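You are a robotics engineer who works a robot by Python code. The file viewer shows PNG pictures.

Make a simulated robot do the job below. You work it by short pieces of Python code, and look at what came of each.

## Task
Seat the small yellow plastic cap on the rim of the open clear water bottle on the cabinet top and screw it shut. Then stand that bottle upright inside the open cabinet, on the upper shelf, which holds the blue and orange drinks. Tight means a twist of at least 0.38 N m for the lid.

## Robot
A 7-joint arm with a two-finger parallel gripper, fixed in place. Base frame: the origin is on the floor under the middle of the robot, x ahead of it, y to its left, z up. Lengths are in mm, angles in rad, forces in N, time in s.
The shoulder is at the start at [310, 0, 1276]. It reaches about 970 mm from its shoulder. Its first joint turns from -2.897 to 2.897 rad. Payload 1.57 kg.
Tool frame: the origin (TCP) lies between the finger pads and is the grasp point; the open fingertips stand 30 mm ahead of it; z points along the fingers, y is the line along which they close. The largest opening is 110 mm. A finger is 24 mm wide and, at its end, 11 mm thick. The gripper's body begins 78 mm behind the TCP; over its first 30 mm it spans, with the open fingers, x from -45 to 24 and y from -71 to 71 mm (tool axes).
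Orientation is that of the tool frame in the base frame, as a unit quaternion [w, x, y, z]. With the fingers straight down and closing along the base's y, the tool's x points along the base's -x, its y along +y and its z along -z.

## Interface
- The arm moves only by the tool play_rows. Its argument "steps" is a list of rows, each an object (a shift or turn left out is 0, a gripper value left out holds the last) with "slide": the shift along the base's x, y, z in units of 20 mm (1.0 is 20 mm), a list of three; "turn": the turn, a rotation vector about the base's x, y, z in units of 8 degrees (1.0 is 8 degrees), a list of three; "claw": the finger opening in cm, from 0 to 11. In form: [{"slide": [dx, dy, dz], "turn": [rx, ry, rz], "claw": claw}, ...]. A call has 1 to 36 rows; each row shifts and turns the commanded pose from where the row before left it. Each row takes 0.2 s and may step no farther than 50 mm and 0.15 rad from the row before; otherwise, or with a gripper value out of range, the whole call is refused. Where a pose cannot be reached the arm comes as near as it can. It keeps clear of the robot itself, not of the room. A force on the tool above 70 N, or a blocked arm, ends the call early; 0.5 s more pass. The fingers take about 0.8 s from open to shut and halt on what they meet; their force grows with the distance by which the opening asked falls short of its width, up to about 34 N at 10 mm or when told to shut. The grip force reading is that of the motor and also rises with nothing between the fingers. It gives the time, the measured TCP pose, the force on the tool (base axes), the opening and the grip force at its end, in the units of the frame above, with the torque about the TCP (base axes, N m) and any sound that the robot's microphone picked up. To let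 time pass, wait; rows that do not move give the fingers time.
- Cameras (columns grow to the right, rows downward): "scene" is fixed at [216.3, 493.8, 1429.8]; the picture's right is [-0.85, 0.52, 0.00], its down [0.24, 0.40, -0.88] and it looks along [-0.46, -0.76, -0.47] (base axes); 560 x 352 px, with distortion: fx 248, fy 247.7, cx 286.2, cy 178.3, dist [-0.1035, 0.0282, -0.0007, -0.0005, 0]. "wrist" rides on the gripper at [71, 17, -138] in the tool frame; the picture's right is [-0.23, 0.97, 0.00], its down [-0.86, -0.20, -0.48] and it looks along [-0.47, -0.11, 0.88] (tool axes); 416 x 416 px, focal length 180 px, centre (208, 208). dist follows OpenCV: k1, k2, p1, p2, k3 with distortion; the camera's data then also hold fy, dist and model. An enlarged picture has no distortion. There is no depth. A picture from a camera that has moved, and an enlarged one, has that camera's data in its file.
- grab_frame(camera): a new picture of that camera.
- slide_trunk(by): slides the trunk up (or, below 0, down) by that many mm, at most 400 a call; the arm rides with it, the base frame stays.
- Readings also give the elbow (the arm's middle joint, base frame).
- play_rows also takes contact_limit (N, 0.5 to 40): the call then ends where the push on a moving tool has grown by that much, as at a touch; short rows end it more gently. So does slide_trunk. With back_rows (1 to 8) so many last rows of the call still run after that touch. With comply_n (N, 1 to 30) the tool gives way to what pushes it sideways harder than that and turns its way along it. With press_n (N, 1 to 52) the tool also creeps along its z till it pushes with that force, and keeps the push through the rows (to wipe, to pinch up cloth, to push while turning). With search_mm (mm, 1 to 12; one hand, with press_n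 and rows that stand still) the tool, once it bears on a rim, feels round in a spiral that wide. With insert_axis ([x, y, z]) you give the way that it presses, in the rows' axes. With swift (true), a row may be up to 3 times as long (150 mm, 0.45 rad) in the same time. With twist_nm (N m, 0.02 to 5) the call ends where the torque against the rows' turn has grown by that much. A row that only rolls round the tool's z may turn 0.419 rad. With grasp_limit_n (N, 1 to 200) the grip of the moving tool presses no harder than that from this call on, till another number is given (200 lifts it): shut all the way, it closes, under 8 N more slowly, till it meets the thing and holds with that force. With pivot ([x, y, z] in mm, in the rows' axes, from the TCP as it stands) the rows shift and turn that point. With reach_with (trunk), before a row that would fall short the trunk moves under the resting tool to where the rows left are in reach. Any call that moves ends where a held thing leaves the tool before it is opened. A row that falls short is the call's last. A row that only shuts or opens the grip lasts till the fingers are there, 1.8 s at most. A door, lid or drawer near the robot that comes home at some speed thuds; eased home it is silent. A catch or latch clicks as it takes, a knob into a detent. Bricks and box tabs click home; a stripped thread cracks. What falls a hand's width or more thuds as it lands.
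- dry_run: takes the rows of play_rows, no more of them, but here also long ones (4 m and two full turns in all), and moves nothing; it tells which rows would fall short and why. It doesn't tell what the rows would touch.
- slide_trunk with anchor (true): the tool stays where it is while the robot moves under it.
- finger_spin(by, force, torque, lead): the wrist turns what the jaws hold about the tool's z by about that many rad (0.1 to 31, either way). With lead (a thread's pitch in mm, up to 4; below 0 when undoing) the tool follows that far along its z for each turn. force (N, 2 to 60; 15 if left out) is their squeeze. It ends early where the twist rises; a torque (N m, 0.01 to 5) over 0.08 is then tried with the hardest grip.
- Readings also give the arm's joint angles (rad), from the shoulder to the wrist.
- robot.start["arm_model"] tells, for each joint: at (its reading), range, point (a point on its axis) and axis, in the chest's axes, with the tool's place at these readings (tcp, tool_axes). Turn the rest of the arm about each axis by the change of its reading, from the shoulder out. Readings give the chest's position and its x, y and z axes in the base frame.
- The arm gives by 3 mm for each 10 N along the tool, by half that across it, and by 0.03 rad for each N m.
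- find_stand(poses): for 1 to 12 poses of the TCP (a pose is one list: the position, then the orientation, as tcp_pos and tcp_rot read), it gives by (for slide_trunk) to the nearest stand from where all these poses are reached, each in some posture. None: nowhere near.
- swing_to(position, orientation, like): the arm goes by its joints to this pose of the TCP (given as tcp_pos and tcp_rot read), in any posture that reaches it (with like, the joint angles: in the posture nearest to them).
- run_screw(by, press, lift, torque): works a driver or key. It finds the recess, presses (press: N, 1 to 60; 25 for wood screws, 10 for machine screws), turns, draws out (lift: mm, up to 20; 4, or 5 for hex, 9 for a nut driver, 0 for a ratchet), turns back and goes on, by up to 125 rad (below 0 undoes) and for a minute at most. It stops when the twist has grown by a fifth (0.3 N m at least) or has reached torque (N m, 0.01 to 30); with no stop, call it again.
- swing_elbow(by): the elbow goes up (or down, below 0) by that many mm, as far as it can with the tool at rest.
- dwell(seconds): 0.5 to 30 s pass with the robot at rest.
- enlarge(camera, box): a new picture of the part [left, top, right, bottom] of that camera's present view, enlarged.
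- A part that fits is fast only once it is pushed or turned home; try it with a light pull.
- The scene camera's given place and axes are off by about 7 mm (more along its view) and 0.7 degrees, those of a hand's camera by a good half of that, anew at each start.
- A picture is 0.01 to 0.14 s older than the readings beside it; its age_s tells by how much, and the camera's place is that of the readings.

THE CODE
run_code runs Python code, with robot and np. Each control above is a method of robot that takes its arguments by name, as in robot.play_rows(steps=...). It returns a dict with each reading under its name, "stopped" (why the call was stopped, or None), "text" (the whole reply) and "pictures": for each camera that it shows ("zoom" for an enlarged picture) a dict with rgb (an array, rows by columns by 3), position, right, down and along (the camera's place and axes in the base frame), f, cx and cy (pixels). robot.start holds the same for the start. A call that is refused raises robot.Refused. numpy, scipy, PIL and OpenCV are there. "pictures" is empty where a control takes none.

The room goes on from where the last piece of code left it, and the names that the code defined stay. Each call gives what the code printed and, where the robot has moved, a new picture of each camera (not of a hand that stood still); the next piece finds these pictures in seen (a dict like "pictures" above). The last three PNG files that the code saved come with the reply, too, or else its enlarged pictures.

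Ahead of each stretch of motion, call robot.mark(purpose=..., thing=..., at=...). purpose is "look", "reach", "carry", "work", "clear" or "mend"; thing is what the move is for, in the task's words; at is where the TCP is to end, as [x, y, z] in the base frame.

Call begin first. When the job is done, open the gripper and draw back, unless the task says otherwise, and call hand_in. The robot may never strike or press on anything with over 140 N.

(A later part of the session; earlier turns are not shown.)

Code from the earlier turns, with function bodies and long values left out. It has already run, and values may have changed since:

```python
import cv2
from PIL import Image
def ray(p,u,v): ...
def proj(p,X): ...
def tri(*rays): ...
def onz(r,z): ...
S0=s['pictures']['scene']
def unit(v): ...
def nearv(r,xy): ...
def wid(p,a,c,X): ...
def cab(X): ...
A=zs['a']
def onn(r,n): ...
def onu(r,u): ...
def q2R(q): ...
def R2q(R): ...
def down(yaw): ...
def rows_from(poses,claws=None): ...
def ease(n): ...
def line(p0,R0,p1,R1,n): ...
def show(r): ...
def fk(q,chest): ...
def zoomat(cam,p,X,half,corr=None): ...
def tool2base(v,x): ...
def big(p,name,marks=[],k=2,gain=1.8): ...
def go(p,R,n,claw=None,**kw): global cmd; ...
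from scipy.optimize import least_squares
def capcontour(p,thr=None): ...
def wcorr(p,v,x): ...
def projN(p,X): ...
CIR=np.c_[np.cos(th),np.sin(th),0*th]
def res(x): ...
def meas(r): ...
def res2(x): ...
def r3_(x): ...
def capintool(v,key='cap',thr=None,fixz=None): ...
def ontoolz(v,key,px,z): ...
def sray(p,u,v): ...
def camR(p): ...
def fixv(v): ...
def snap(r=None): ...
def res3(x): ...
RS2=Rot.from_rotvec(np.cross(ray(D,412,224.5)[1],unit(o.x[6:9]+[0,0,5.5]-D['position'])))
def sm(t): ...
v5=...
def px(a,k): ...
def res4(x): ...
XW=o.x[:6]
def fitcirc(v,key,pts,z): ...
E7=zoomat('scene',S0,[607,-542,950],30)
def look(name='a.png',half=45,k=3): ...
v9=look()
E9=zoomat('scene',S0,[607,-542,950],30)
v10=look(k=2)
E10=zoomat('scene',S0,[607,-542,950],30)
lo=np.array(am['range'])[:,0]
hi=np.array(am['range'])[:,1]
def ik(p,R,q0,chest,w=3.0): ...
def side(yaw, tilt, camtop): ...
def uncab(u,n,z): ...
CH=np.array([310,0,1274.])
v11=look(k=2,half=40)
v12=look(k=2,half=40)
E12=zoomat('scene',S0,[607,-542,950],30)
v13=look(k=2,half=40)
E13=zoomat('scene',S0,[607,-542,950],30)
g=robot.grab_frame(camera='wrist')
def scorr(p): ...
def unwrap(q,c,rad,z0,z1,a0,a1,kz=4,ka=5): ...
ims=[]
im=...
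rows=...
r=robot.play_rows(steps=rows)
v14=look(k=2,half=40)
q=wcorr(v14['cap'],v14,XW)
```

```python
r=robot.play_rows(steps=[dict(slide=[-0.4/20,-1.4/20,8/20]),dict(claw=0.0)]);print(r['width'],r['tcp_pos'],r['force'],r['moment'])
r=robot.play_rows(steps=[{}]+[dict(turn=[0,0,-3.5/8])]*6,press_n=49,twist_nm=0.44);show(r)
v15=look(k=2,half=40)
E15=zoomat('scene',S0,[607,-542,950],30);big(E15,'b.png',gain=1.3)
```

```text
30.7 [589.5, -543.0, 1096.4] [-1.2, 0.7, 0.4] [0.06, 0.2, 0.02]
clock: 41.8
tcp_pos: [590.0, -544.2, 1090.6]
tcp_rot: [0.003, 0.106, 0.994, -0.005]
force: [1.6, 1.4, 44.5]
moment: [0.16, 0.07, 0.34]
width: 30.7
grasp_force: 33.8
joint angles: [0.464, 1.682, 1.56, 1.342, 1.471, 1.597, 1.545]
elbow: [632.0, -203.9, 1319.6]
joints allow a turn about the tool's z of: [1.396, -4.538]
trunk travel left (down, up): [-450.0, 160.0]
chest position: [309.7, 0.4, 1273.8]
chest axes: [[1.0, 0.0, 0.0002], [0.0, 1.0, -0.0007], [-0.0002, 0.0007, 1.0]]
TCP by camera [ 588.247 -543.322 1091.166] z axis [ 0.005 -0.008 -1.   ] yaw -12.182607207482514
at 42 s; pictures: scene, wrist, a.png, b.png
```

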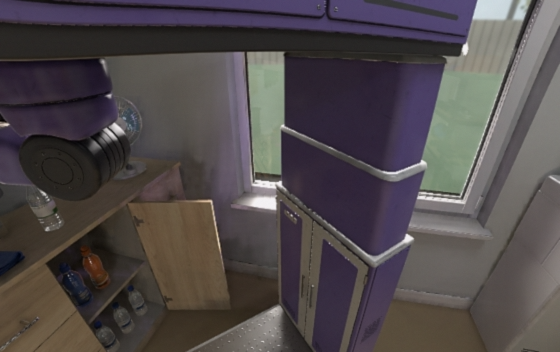

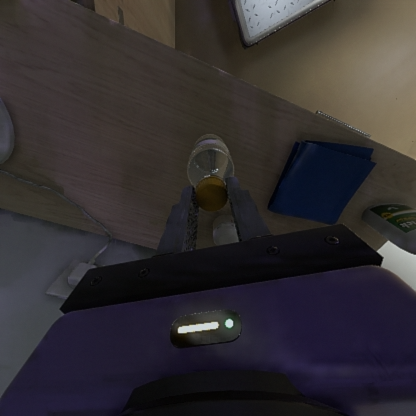

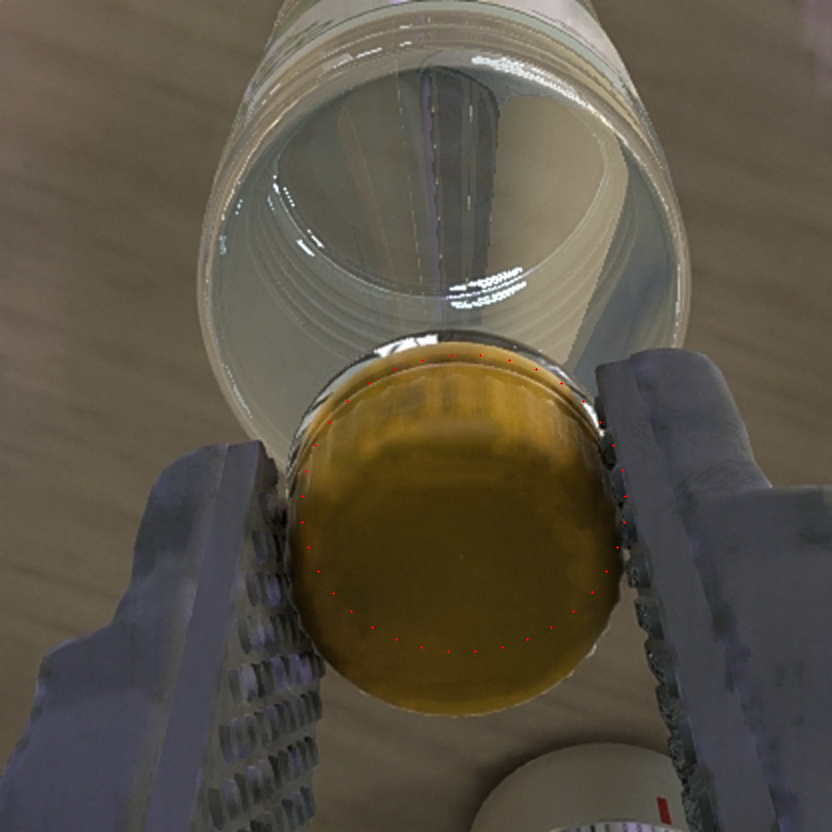

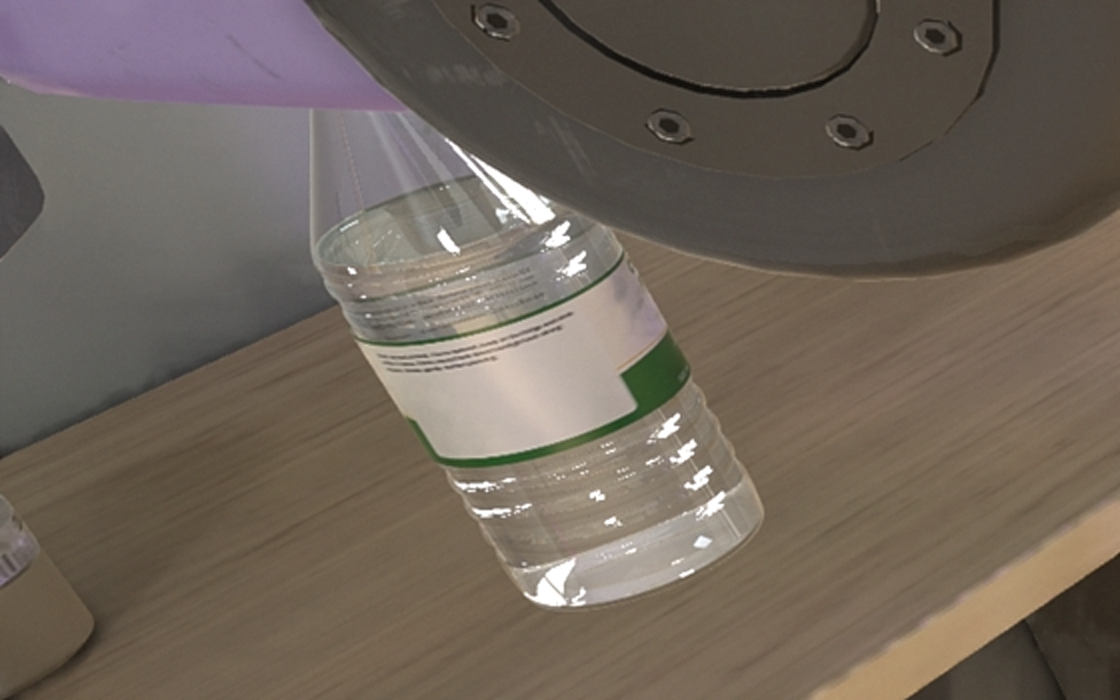

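```python
T1=robot.enlarge(camera='wrist',box=[260,120,385,245])['pictures']['zoom'];big(T1,'a.png',k=2,gain=2.2)
T2=robot.enlarge(camera='scene',box=[0,235,64,285])['pictures']['zoom'];big(T2,'b.png',k=2,gain=1.8)
Image.fromarray(np.vstack([np.hstack([big(v['w'],None,k=2,gain=1.8) for v in vv]) for vv in ((v5,v9),(v10,v13))])).save('c.png')
```

```text
at 42 s; pictures: a.png, b.png, c.png
```

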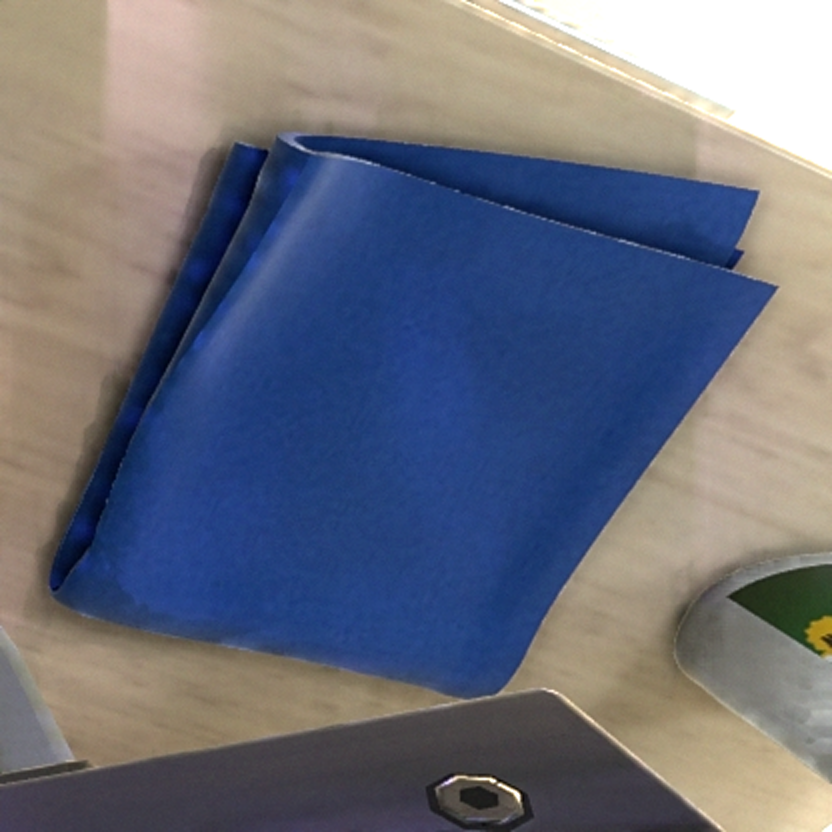

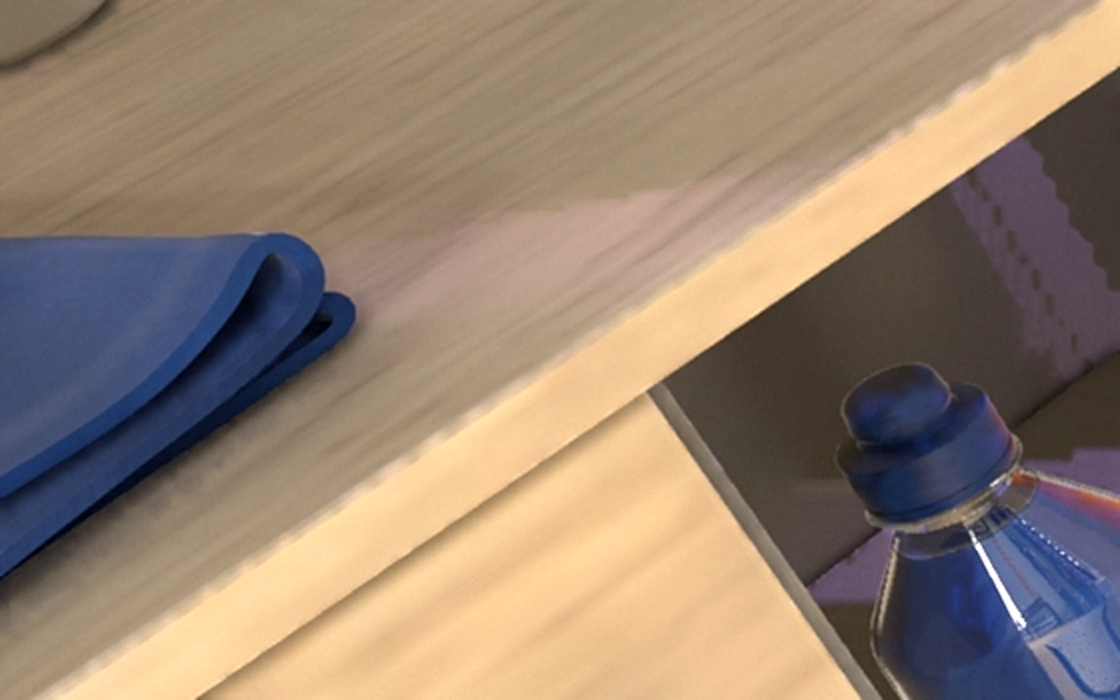

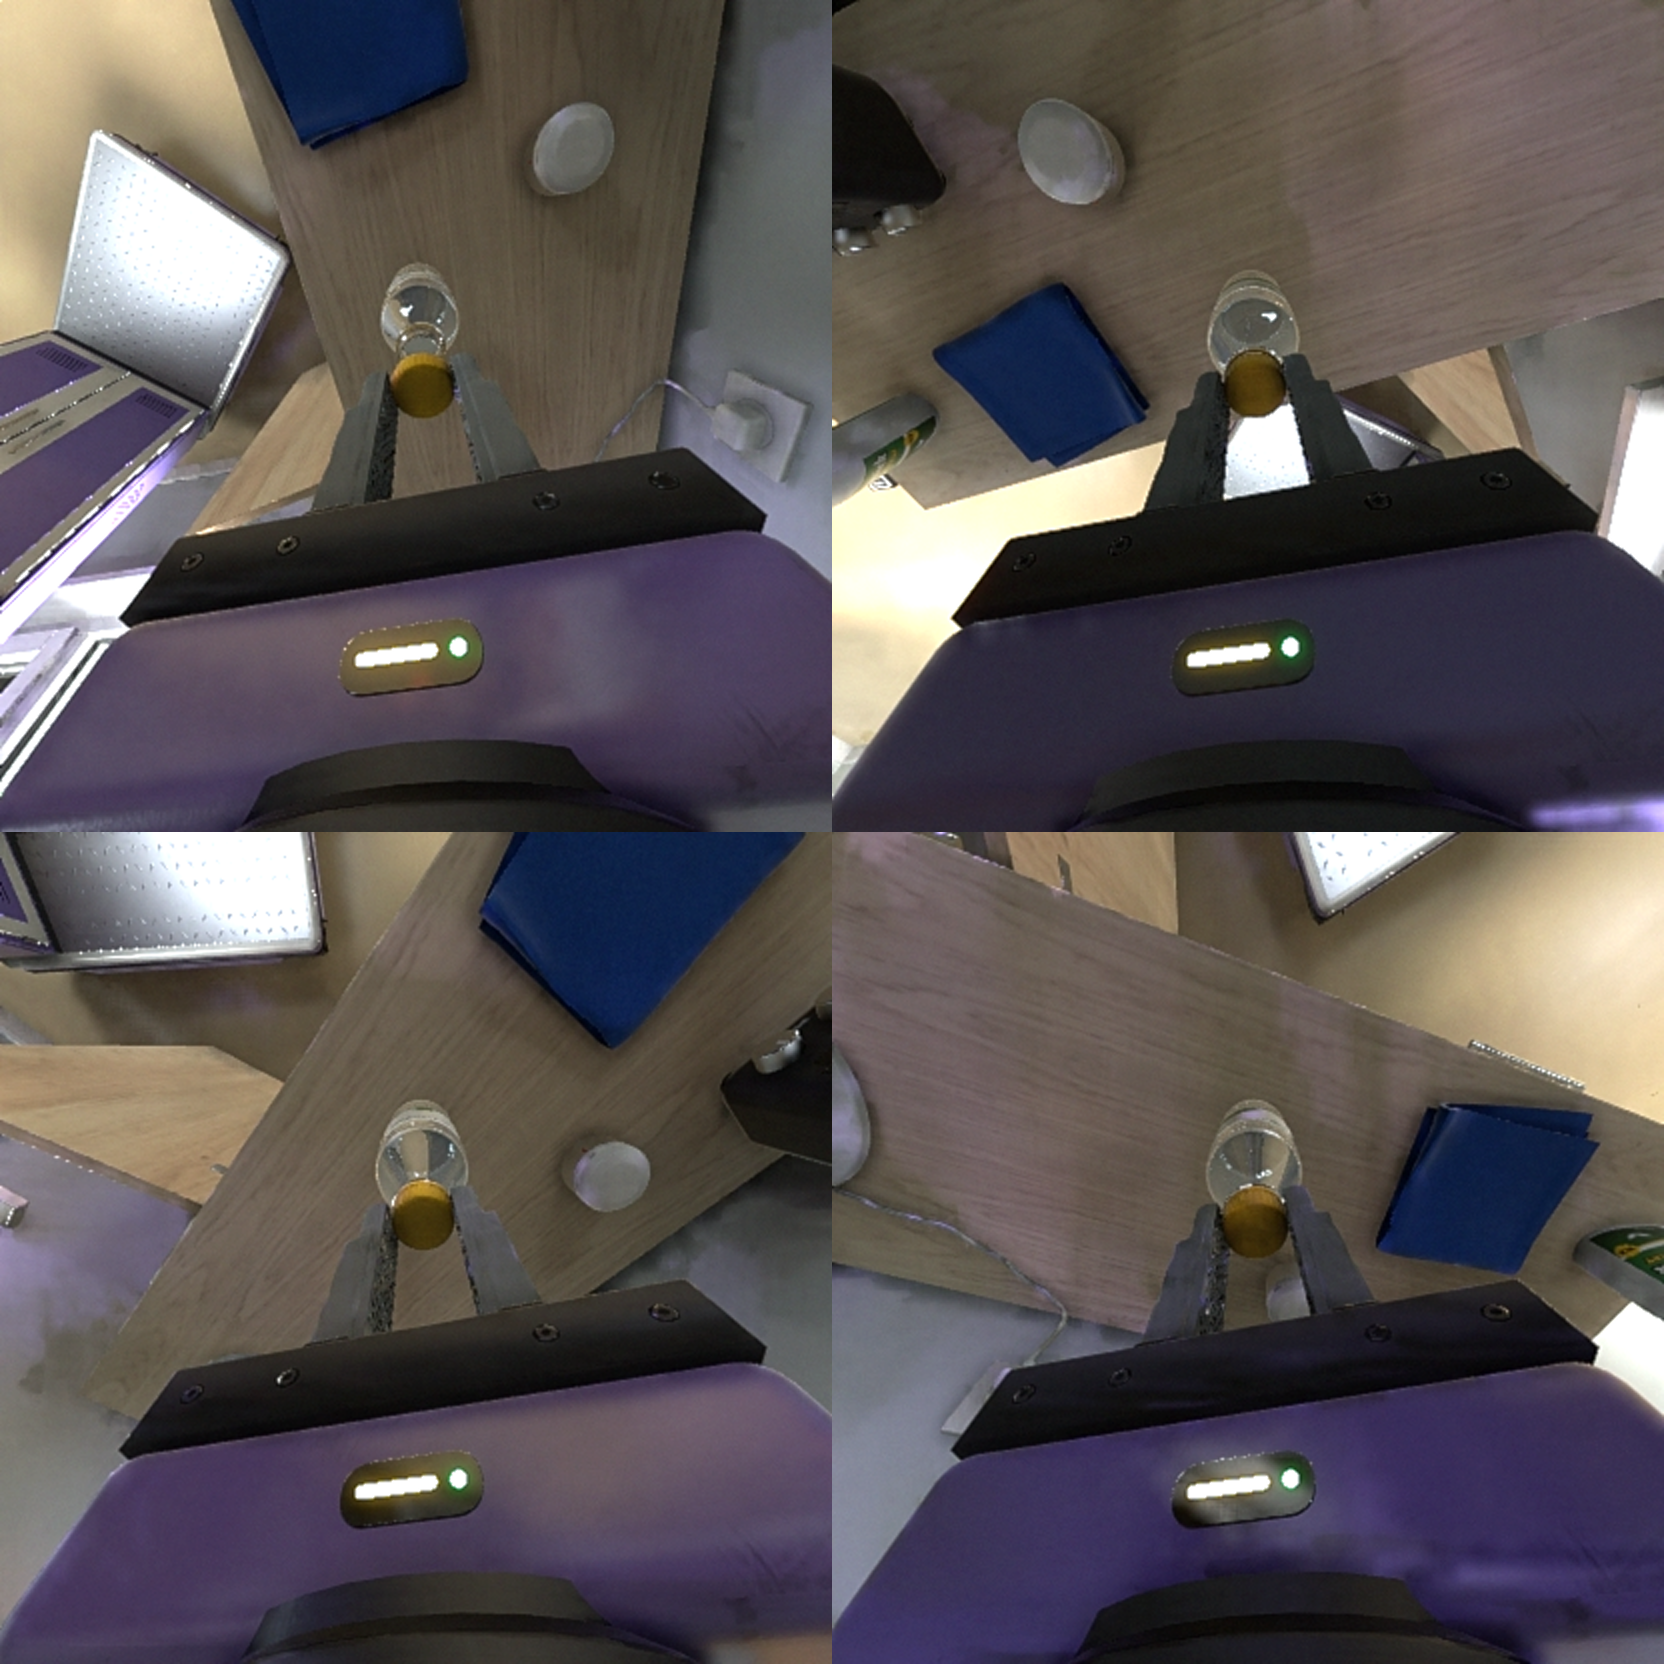

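```python
robot.mark(purpose='work',thing='small yellow plastic cap',at=[589,-542,1104])
rows=[dict(slide=[0,0,10.5/20]),dict(slide=[0,0,10.5/20]),dict(claw=3.9),dict(slide=[0,0,10/20]),dict(slide=[0,0,9.5/20])]
r=robot.play_rows(steps=rows);show(r)
v16=look(k=2,half=40)
q=wcorr(v16['cap'],v16,XW)
big(q,'a.png',list(tool2base(v16,CIR[::5]*15.47+[0,0,v16['pos'][2]-(1096.6-34.4+11.5)])),k=3,gain=1.5)
```

```text
clock: 43.4
tcp_pos: [590.2, -543.5, 1108.0]
tcp_rot: [-0.003, 0.114, 0.993, -0.002]
force: [0.2, 0.4, 0.2]
moment: [0.03, 0.01, -0.02]
width: 39.6
grasp_force: 0.0
joint angles: [0.468, 1.709, 1.543, 1.326, 1.44, 1.625, 1.569]
elbow: [629.3, -201.5, 1328.9]
joints allow a turn about the tool's z of: [1.396, -4.712]
trunk travel left (down, up): [-450.0, 160.0]
chest position: [310.5, -0.1, 1274.7]
chest axes: [[1.0, 0.0, -0.0006], [0.0, 1.0, 0.0007], [0.0006, -0.0007, 1.0]]
TCP by camera [ 587.715 -544.331 1110.382] z axis [-0.002 -0.004 -1.   ] yaw -13.22725459601291
at 43 s; pictures: scene, wrist, a.png
```

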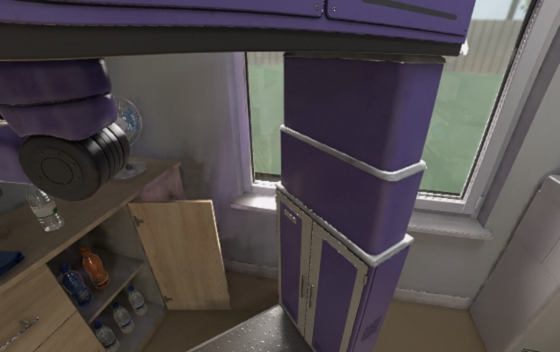

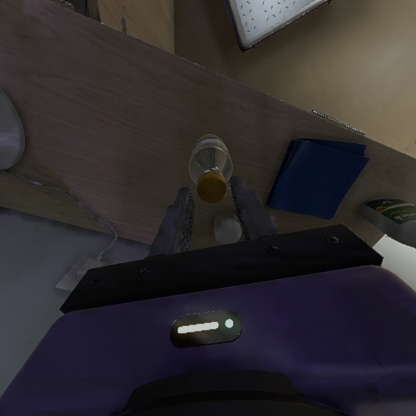

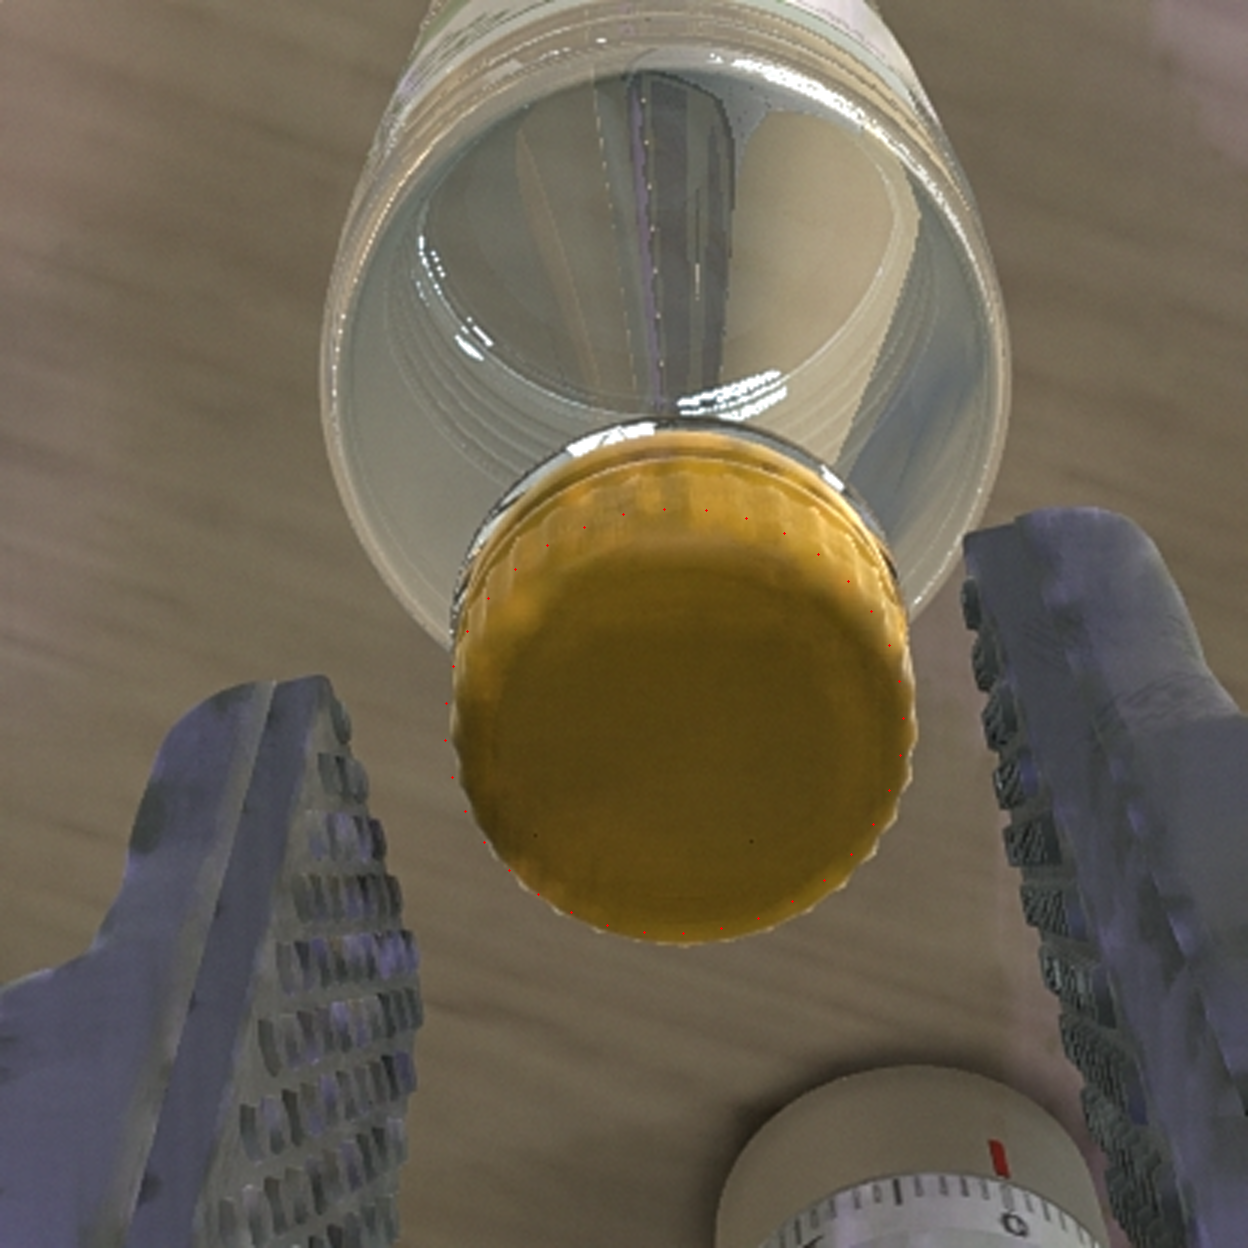

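```python
r=robot.play_rows(steps=[dict(slide=[1.4/20,0.6/20,0],claw=2.0),dict(slide=[0,0,-1/20]),dict(slide=[0,0,-1/20])]);print(r['width'],r['tcp_pos'],r['force'],r['moment'])
assert r['width']<23
r=robot.play_rows(steps=[{}]*2+[dict(turn=[0,0,-3/8])]*6,press_n=52,twist_nm=0.44);show(r)
v17=look(k=2,half=40)
E17=zoomat('scene',S0,[607,-542,950],30);big(E17,'b.png',gain=1.3)
```

```text
20.5 [592.1, -542.9, 1106.2] [-0.9, 0.0, 0.5] [0.0, 0.0, 0.01]
clock: 45.9
tcp_pos: [591.2, -543.3, 1106.7]
tcp_rot: [0.001, 0.155, 0.988, -0.005]
force: [0.3, -0.1, 5.4]
moment: [0.06, -0.02, 0.02]
width: 20.5
grasp_force: 0.1
joint angles: [0.463, 1.705, 1.545, 1.332, 1.449, 1.618, 1.653]
elbow: [633.0, -203.0, 1326.6]
joints allow a turn about the tool's z of: [1.222, -4.712]
trunk travel left (down, up): [-451.0, 159.0]
chest position: [310.1, -1.2, 1273.8]
chest axes: [[1.0, -0.0001, -0.0005], [0.0001, 1.0, 0.0006], [0.0005, -0.0006, 1.0]]
stopped in row 5: the torque grew by the amount asked; the commanded pose is now the measured one
TCP by camera [ 591.184 -543.023 1106.624] z axis [ 0.001 -0.007 -1.   ] yaw -17.805562897848223
at 46 s; pictures: scene, wrist, a.png, b.png
```

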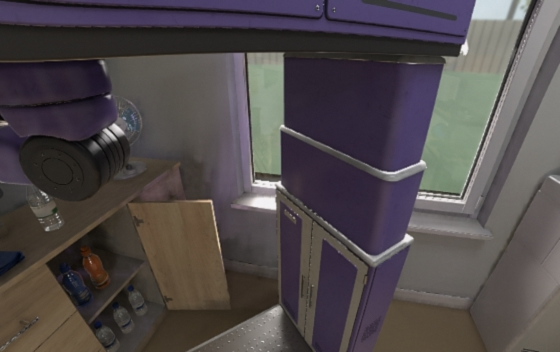

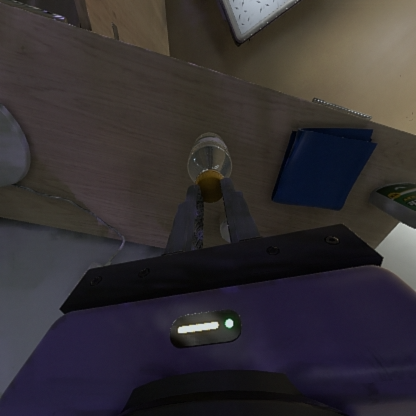

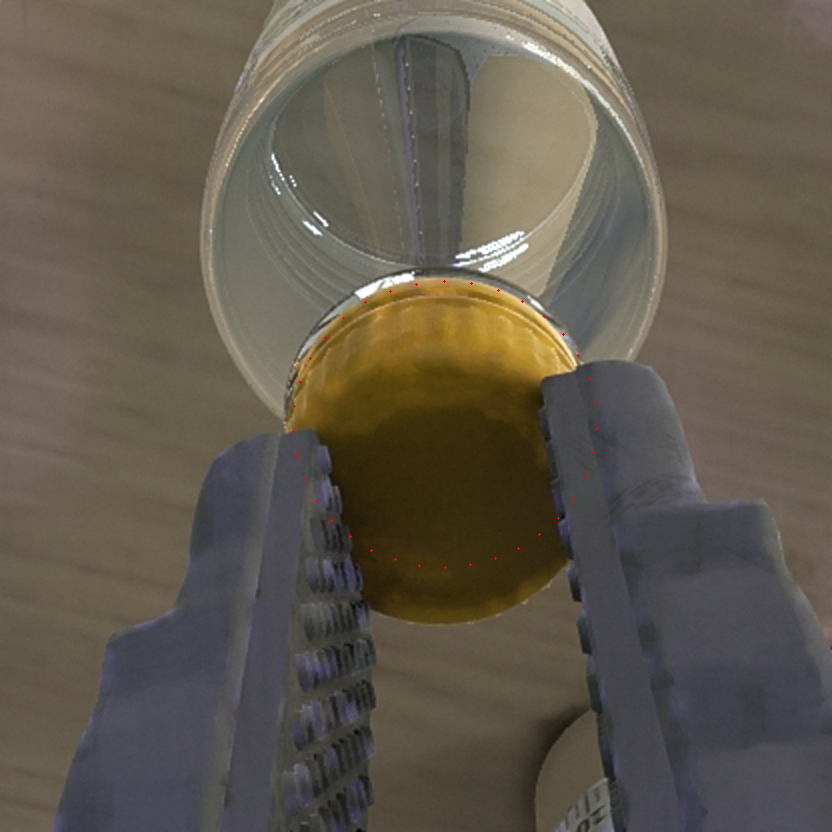

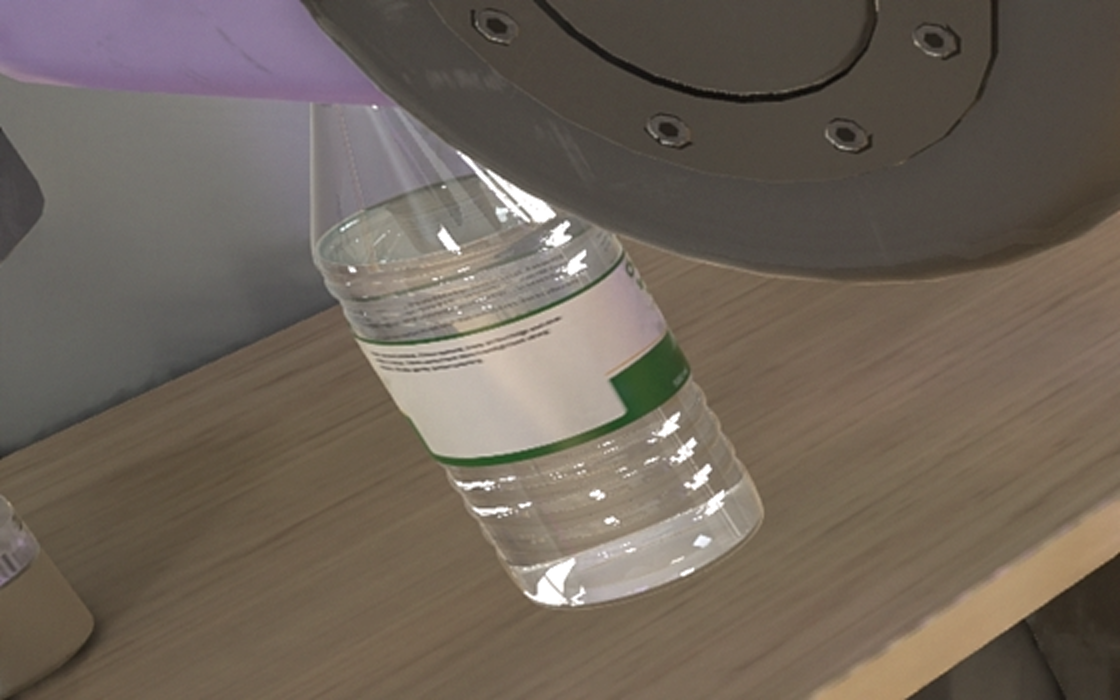

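```python
r=robot.play_rows(steps=[{}]*2+[dict(turn=[0,0,-3/8])]*6,press_n=52,twist_nm=0.6);show(r)
v18=look(k=2,half=40)
E18=zoomat('scene',S0,[607,-542,950],30);big(E18,'b.png',gain=1.3)
```

```text
clock: 49.0
tcp_pos: [591.5, -545.0, 1105.6]
tcp_rot: [0.003, 0.299, 0.954, -0.01]
force: [-0.9, 1.0, 50.9]
moment: [0.37, 0.04, 0.54]
width: 20.6
grasp_force: 0.4
joint angles: [0.464, 1.696, 1.538, 1.33, 1.461, 1.613, 1.95]
elbow: [631.2, -205.8, 1325.4]
joints allow a turn about the tool's z of: [1.047, -5.061]
trunk travel left (down, up): [-451.0, 159.0]
chest position: [310.3, 0.7, 1273.8]
chest axes: [[1.0, 0.0, 0.0003], [0.0, 1.0, -0.0008], [-0.0003, 0.0008, 1.0]]
TCP by camera [ 588.501 -544.462 1106.838] z axis [ 0.003 -0.02  -1.   ] yaw -34.856892437539486
at 49 s; pictures: scene, wrist, a.png, b.png
```

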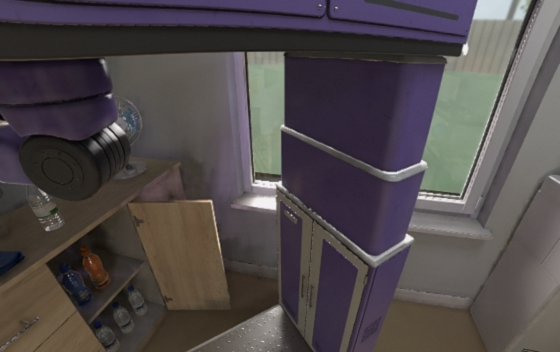

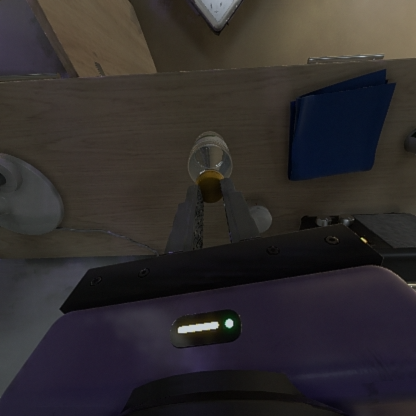

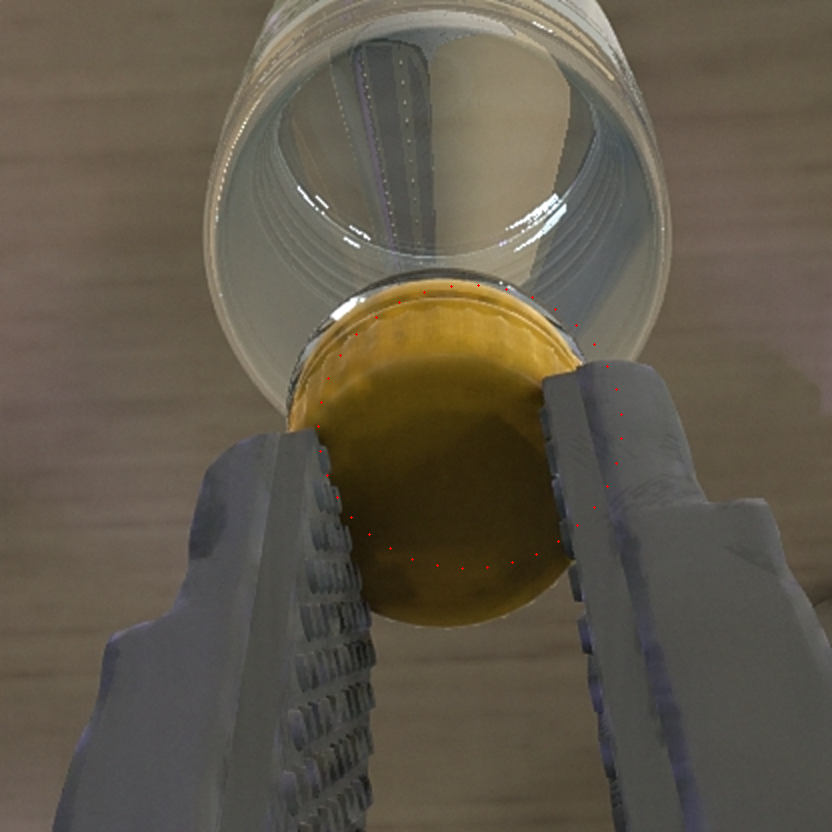

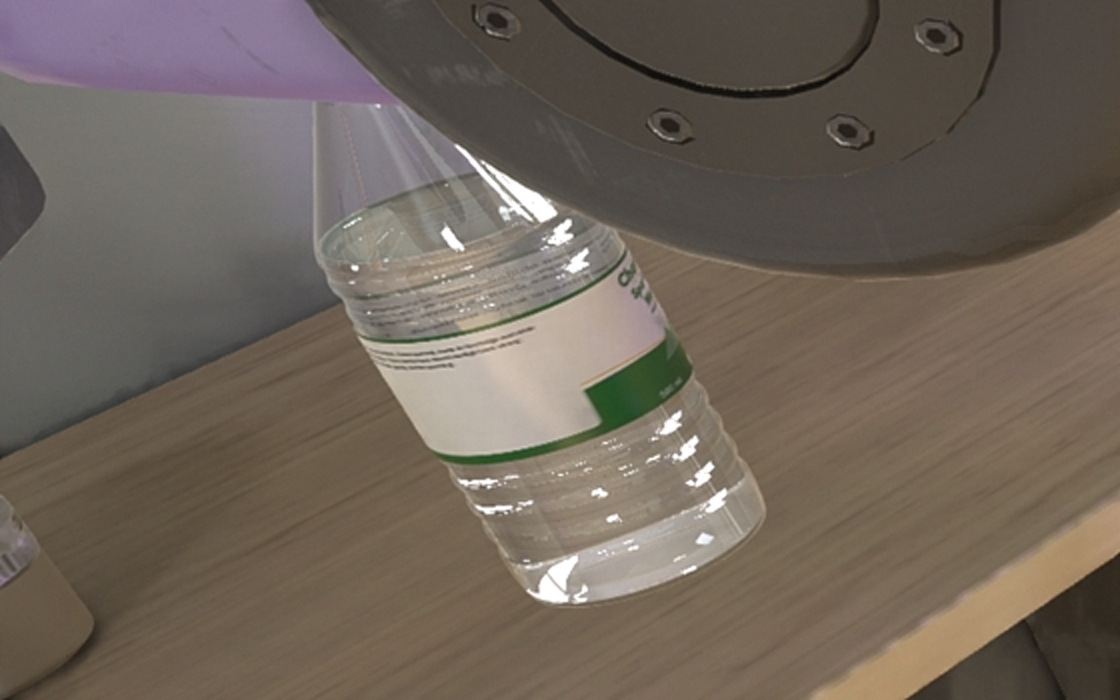

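```python
def ikphi(p,R,phi,q0,chest):
    w=np.array(p)-R.apply([0,0,243]);l=unit(w-chest);h=unit(np.cross([0,0,1],l));up=np.cross(l,h)
    def f(q):
        t,Rq,P=fk(q,chest);e=P[3]-chest
        return np.r_[t-p,200*(Rq*R.inv()).as_rotvec(),200*(np.arctan2(e@up,e@h)-np.radians(phi))]
    o=least_squares(f,q0);return o.x
qn=np.array(r['joint angles'])
for name,p,R in (('grasp',[588,-545,960],side(-60,35,False)),('back',uncab(-80,615,975),side(-60,35,False)),('place',uncab(-125,770,960),side(-60,35,False))):
    q=np.array([0.09,1.28,1.84,2.03,2.6,1.08,1.81])
    for phi in (15,0,-15,-30,-45,-60):
        q=ikphi(np.array(p,float),R,phi,q,CH);print(name,phi,q.round(2),cab(fk(q,CH)[2][3]).round(),'OK' if (q>lo).all() and (q<hi).all() else 'LIM')
# handle of the left drawers
for n_ in (630,640,650): print('handle',cab(onn(sray(A,108,256),n_)),cab(onn(ray(wcorr(v18['w'],v18,XW),308,59),n_)),cab(onn(ray(wcorr(v18['w'],v18,XW),385,57),n_)))
cmd=(np.array([591.2,-543,1081.]),down(-35.8))
for yaw in (-50,-60,-70):
  for tilt in (35,40):
    R=side(yaw,tilt,False);h=unit(np.r_[R.apply([0,0,1])[:2],0]);BC=np.array([588,-545,960.])
    P=[cmd,(cmd[0]+[0,0,40],cmd[1]),(BC-h*45+[0,0,30],R),(BC-h*5,R),(BC+[0,0,15],R),(uncab(-80,615,975),R),(uncab(-125,770,975),R)]
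    print(yaw,tilt,robot.dry_run(steps=rows_from(P))['text'])
```

```text
grasp 15 [0.24 1.53 2.04 2.02 2.89 1.11 1.38] [ 388.  561. 1241.] LIM
grasp 0 [0.16 1.33 1.9  2.02 2.91 1.16 1.63] [ 407.  537. 1174.] LIM
grasp -15 [0.1  1.13 1.76 2.02 2.94 1.21 1.88] [ 407.  507. 1106.] LIM
grasp -30 [0.07 0.92 1.62 2.02 2.98 1.26 2.12] [ 389.  473. 1044.] LIM
grasp -45 [0.08 0.71 1.45 2.02 3.03 1.29 2.36] [354. 436. 990.] LIM
grasp -60 [0.17 0.51 1.22 2.02 3.09 1.3  2.6 ] [305. 400. 948.] LIM
back 15 [0.67 1.55 2.1  2.32 2.8  1.7  1.01] [ 230.  600. 1248.] OK
back 0 [0.57 1.35 1.98 2.32 2.92 1.77 1.26] [ 264.  586. 1175.] LIM
back -15 [0.49 1.13 1.88 2.32 3.05 1.81 1.51] [ 285.  555. 1103.] LIM
back -30 [0.42 0.91 1.78 2.32 3.19 1.82 1.77] [ 291.  509. 1036.] LIM
back -45 [0.37 0.69 1.69 2.32 3.33 1.79 2.02] [282. 453. 978.] LIM
back -60 [0.34 0.46 1.58 2.32 3.45 1.72 2.27] [258. 389. 934.] LIM
place 15 [0.65 1.52 2.01 1.85 2.77 1.29 1.27] [ 236.  600. 1240.] OK
place 0 [0.58 1.34 1.85 1.85 2.86 1.36 1.48] [ 258.  587. 1176.] OK
place -15 [0.54 1.14 1.69 1.85 2.96 1.41 1.7 ] [ 267.  562. 1112.] LIM
place -30 [0.53 0.95 1.52 1.85 3.07 1.44 1.92] [ 260.  528. 1053.] LIM
place -45 [0.57 0.75 1.32 1.85 3.19 1.44 2.14] [ 240.  487. 1002.] LIM
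place -60 [0.69 0.57 1.06 1.85 3.3  1.42 2.36] [207. 441. 963.] LIM
handle [269.101 630.    719.391] [297.151 630.    639.022] [524.728 630.    602.928]
handle [266.28  640.    710.793] [269.134 640.    702.915] [472.707 640.    670.628]
handle [263.46  650.    702.195] [241.117 650.    766.808] [420.686 650.    738.329]
-50 35 every row is in reach
-50 40 every row is in reach
-60 35 would fall short: row 3, 4, 5 (row 3: joint 5 at its end (1 is at the shoulder); short by 46.0 mm and 0.017 rad; another posture of the arm reaches the last pose; with reach_with the robot looks for a place from which the rows are in reach)
-60 40 every row is in reach
-70 35 would fall short: row 5, 6 (row 5: joint 5 at its end (1 is at the shoulder); short by 184.0 mm and 0.0 rad; another posture of the arm reaches the last pose; with reach_with the robot looks for a place from which the rows are in reach)
-70 40 every row is in reach
at 49 s; pictures: scene, wrist
```

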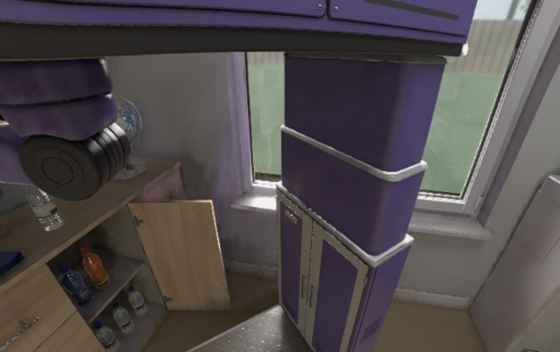

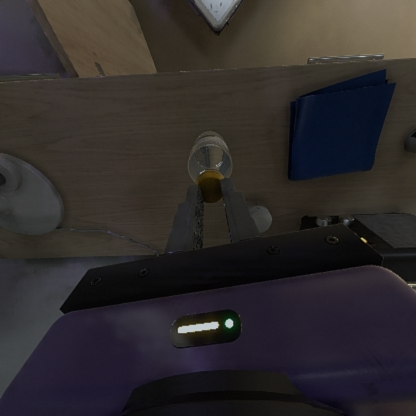

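```python
YAW=-56;h=unit([np.cos(np.radians(YAW)),np.sin(np.radians(YAW)),0]);BX=np.array([588.5,-544.5,0.])
P=[cmd]+[(cmd[0]+[0,0,dz],cmd[1]) for dz in (10,22,36)];cl=[None]*4
for d_,z,t,y in ((-8,1124,85,-38),(-22,1123,78,-41),(-38,1114,71,-44.5),(-52,1098,64,-48),(-62,1076,57,-51),(-66,1052,50,-53.5),(-64,1029,44,-55),(-58,1010,40,YAW)):
    P.append((BX+h*d_+[0,0,z],side(y,t,False)));cl.append(9.5)
rows=rows_from(P,cl)
RG=side(YAW,40,False)
d=robot.dry_run(steps=rows_from(P+[(BX-h*4+[0,0,963],RG),(BX+[0,0,980],RG),(uncab(-80,612,980),RG),(uncab(-125,770,975),RG)]));print(d['text'])
if 'every row' in d['text']:
    robot.mark(purpose='reach',thing='clear water bottle',at=[float(a) for a in BX-h*4+[0,0,963]])
    r=robot.play_rows(steps=rows);show(r);cmd=P[-1]
    v19=snap();v19['cap']=zoomat('wrist',v19['w'],BX+[0,0,950],110)
    big(wcorr(v19['cap'],v19,XW),'a.png',list(CIR[::5]*31.6+BX+[0,0,864])+list(CIR[::5]*31.8+BX+[0,0,967.5]),k=3,gain=1.6)
```

```text
every row is in reach
clock: 51.6
tcp_pos: [558.0, -499.4, 1012.2]
tcp_rot: [0.373, 0.426, 0.798, -0.205]
force: [0.6, 0.1, -0.1]
moment: [-0.01, -0.01, -0.03]
width: 95.1
grasp_force: 0.1
joint angles: [0.18, 1.574, 1.897, 2.238, 2.684, 1.314, 1.435]
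elbow: [676.9, -104.9, 1261.7]
joints allow a turn about the tool's z of: [1.571, -5.061]
trunk travel left (down, up): [-450.0, 160.0]
chest position: [310.2, -0.8, 1272.0]
chest axes: [[1.0, 0.0, -0.0006], [0.0, 1.0, 0.0004], [0.0006, -0.0004, 1.0]]
TCP by camera [ 555.953 -499.076 1012.406] z axis [ 0.421 -0.645 -0.638] yaw -55.91739957386212
at 52 s; pictures: scene, wrist, a.png
```

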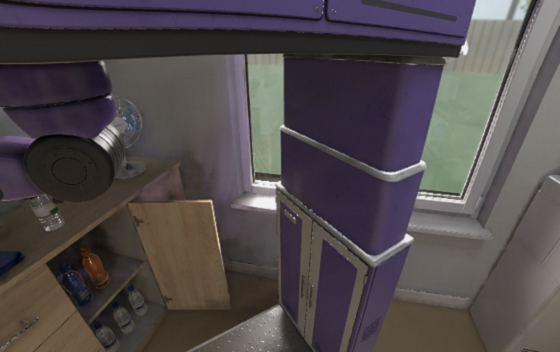

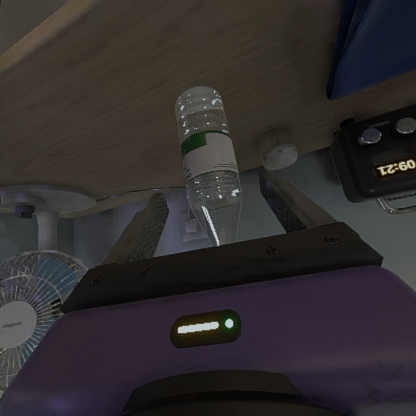

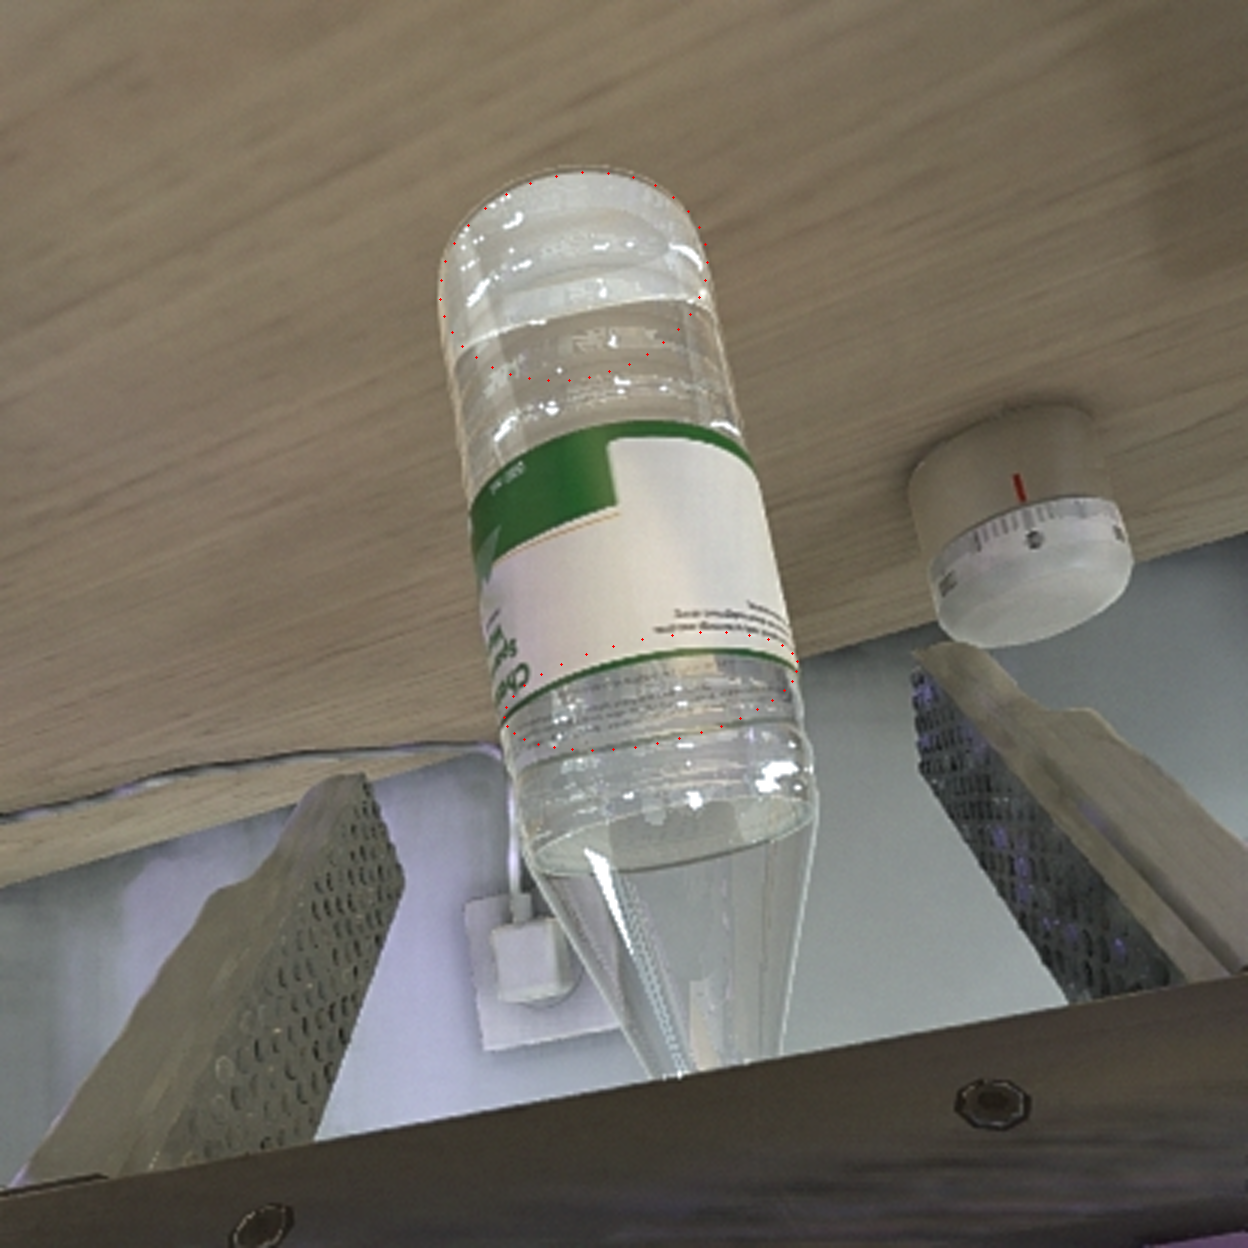

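```python
OFF=v19['pos']-cmd[0];print(OFF)
P=line(*cmd,BX-h*4+[0,0,963]-OFF,RG,6);cmd=P[-1]
rows=rows_from(P,[None,None,None,None,9.0,8.4,7.8])+[dict(claw=0.0)]
r=robot.play_rows(steps=rows,grasp_limit_n=24);show(r)
v20=snap();v20['cap']=zoomat('wrist',v20['w'],BX+[0,0,930],110)
big(wcorr(v20['cap'],v20,XW),'a.png',list(CIR[::5]*31.6+BX+[0,0,864])+list(CIR[::5]*31.8+BX+[0,0,971]),k=2,gain=1.6)
qn=np.array(r['joint angles'])
for zc_ in (880,940,1000):
  for name,p in (('front',uncab(-90,612,590)),('place',uncab(-125,770,562))):
    q=qn.copy();ch=np.array([310,0,zc_])
    for phi in (15,30,45):
        q=ikphi(np.array(p,float),RG,phi,q,ch);print(zc_,name,phi,q.round(2),cab(fk(q,ch)[2][3]).round(),'OK' if (q>lo).all() and (q<hi).all() else 'LIM')
```

```text
[-0.114 -2.66   2.406]
clock: 54.1
tcp_pos: [585.9, -539.9, 962.8]
tcp_rot: [0.371, 0.428, 0.799, -0.202]
force: [-0.8, 0.6, 0.4]
moment: [0.08, 0.02, -0.01]
width: 62.1
grasp_force: 14.6
joint angles: [0.236, 1.501, 1.958, 2.021, 2.745, 1.182, 1.471]
elbow: [674.0, -123.5, 1231.9]
joints allow a turn about the tool's z of: [2.269, -4.887]
trunk travel left (down, up): [-450.0, 160.0]
chest position: [310.1, -0.9, 1272.0]
chest axes: [[1.0, 0.0, -0.0006], [0.0, 1.0, 0.0005], [0.0006, -0.0005, 1.0]]
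TCP by camera [ 584.676 -540.419  962.816] z axis [ 0.423 -0.641 -0.64 ] yaw -56.30229245944338
880 front 15 [0.72 1.59 2.02 2.28 2.6  1.69 0.98] [211. 601. 873.] OK
880 front 30 [0.83 1.79 2.17 2.28 2.51 1.56 0.77] [171. 593. 942.] OK
880 front 45 [0.98 1.96 2.35 2.28 2.44 1.4  0.58] [ 122.  569. 1002.] OK
880 place 15 [0.69 1.54 1.98 1.8  2.62 1.3  1.28] [223. 600. 853.] OK
880 place 30 [0.78 1.71 2.17 1.8  2.54 1.19 1.09] [191. 599. 911.] OK
880 place 45 [0.91 1.85 2.37 1.8  2.47 1.06 0.9 ] [149. 586. 962.] OK
940 front 15 [0.75 1.5  2.14 2.2  2.73 1.66 0.94] [203. 598. 892.] OK
940 front 30 [0.88 1.67 2.28 2.2  2.62 1.55 0.73] [156. 596. 956.] OK
940 front 45 [1.04 1.83 2.45 2.2  2.55 1.42 0.52] [ 103.  577. 1010.] OK
940 place 15 [0.71 1.44 2.06 1.71 2.72 1.25 1.23] [213. 596. 875.] OK
940 place 30 [0.82 1.6  2.24 1.71 2.63 1.16 1.03] [178. 599. 929.] OK
940 place 45 [0.95 1.73 2.43 1.71 2.56 1.05 0.84] [134. 590. 975.] OK
1000 front 15 [0.77 1.4  2.23 2.09 2.83 1.61 0.91] [195. 590. 913.] OK
1000 front 30 [0.91 1.56 2.37 2.09 2.72 1.53 0.69] [145. 593. 969.] OK
1000 front 45 [1.08 1.69 2.53 2.09 2.63 1.42 0.48] [  88.  578. 1017.] OK
1000 place 15 [0.75 1.35 2.12 1.59 2.81 1.2  1.19] [201. 587. 897.] OK
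1000 place 30 [0.86 1.49 2.29 1.59 2.72 1.12 0.99] [165. 593. 945.] OK
1000 place 45 [0.98 1.61 2.49 1.59 2.64 1.03 0.79] [122. 588. 986.] OK
at 54 s; pictures: scene, wrist, a.png
```

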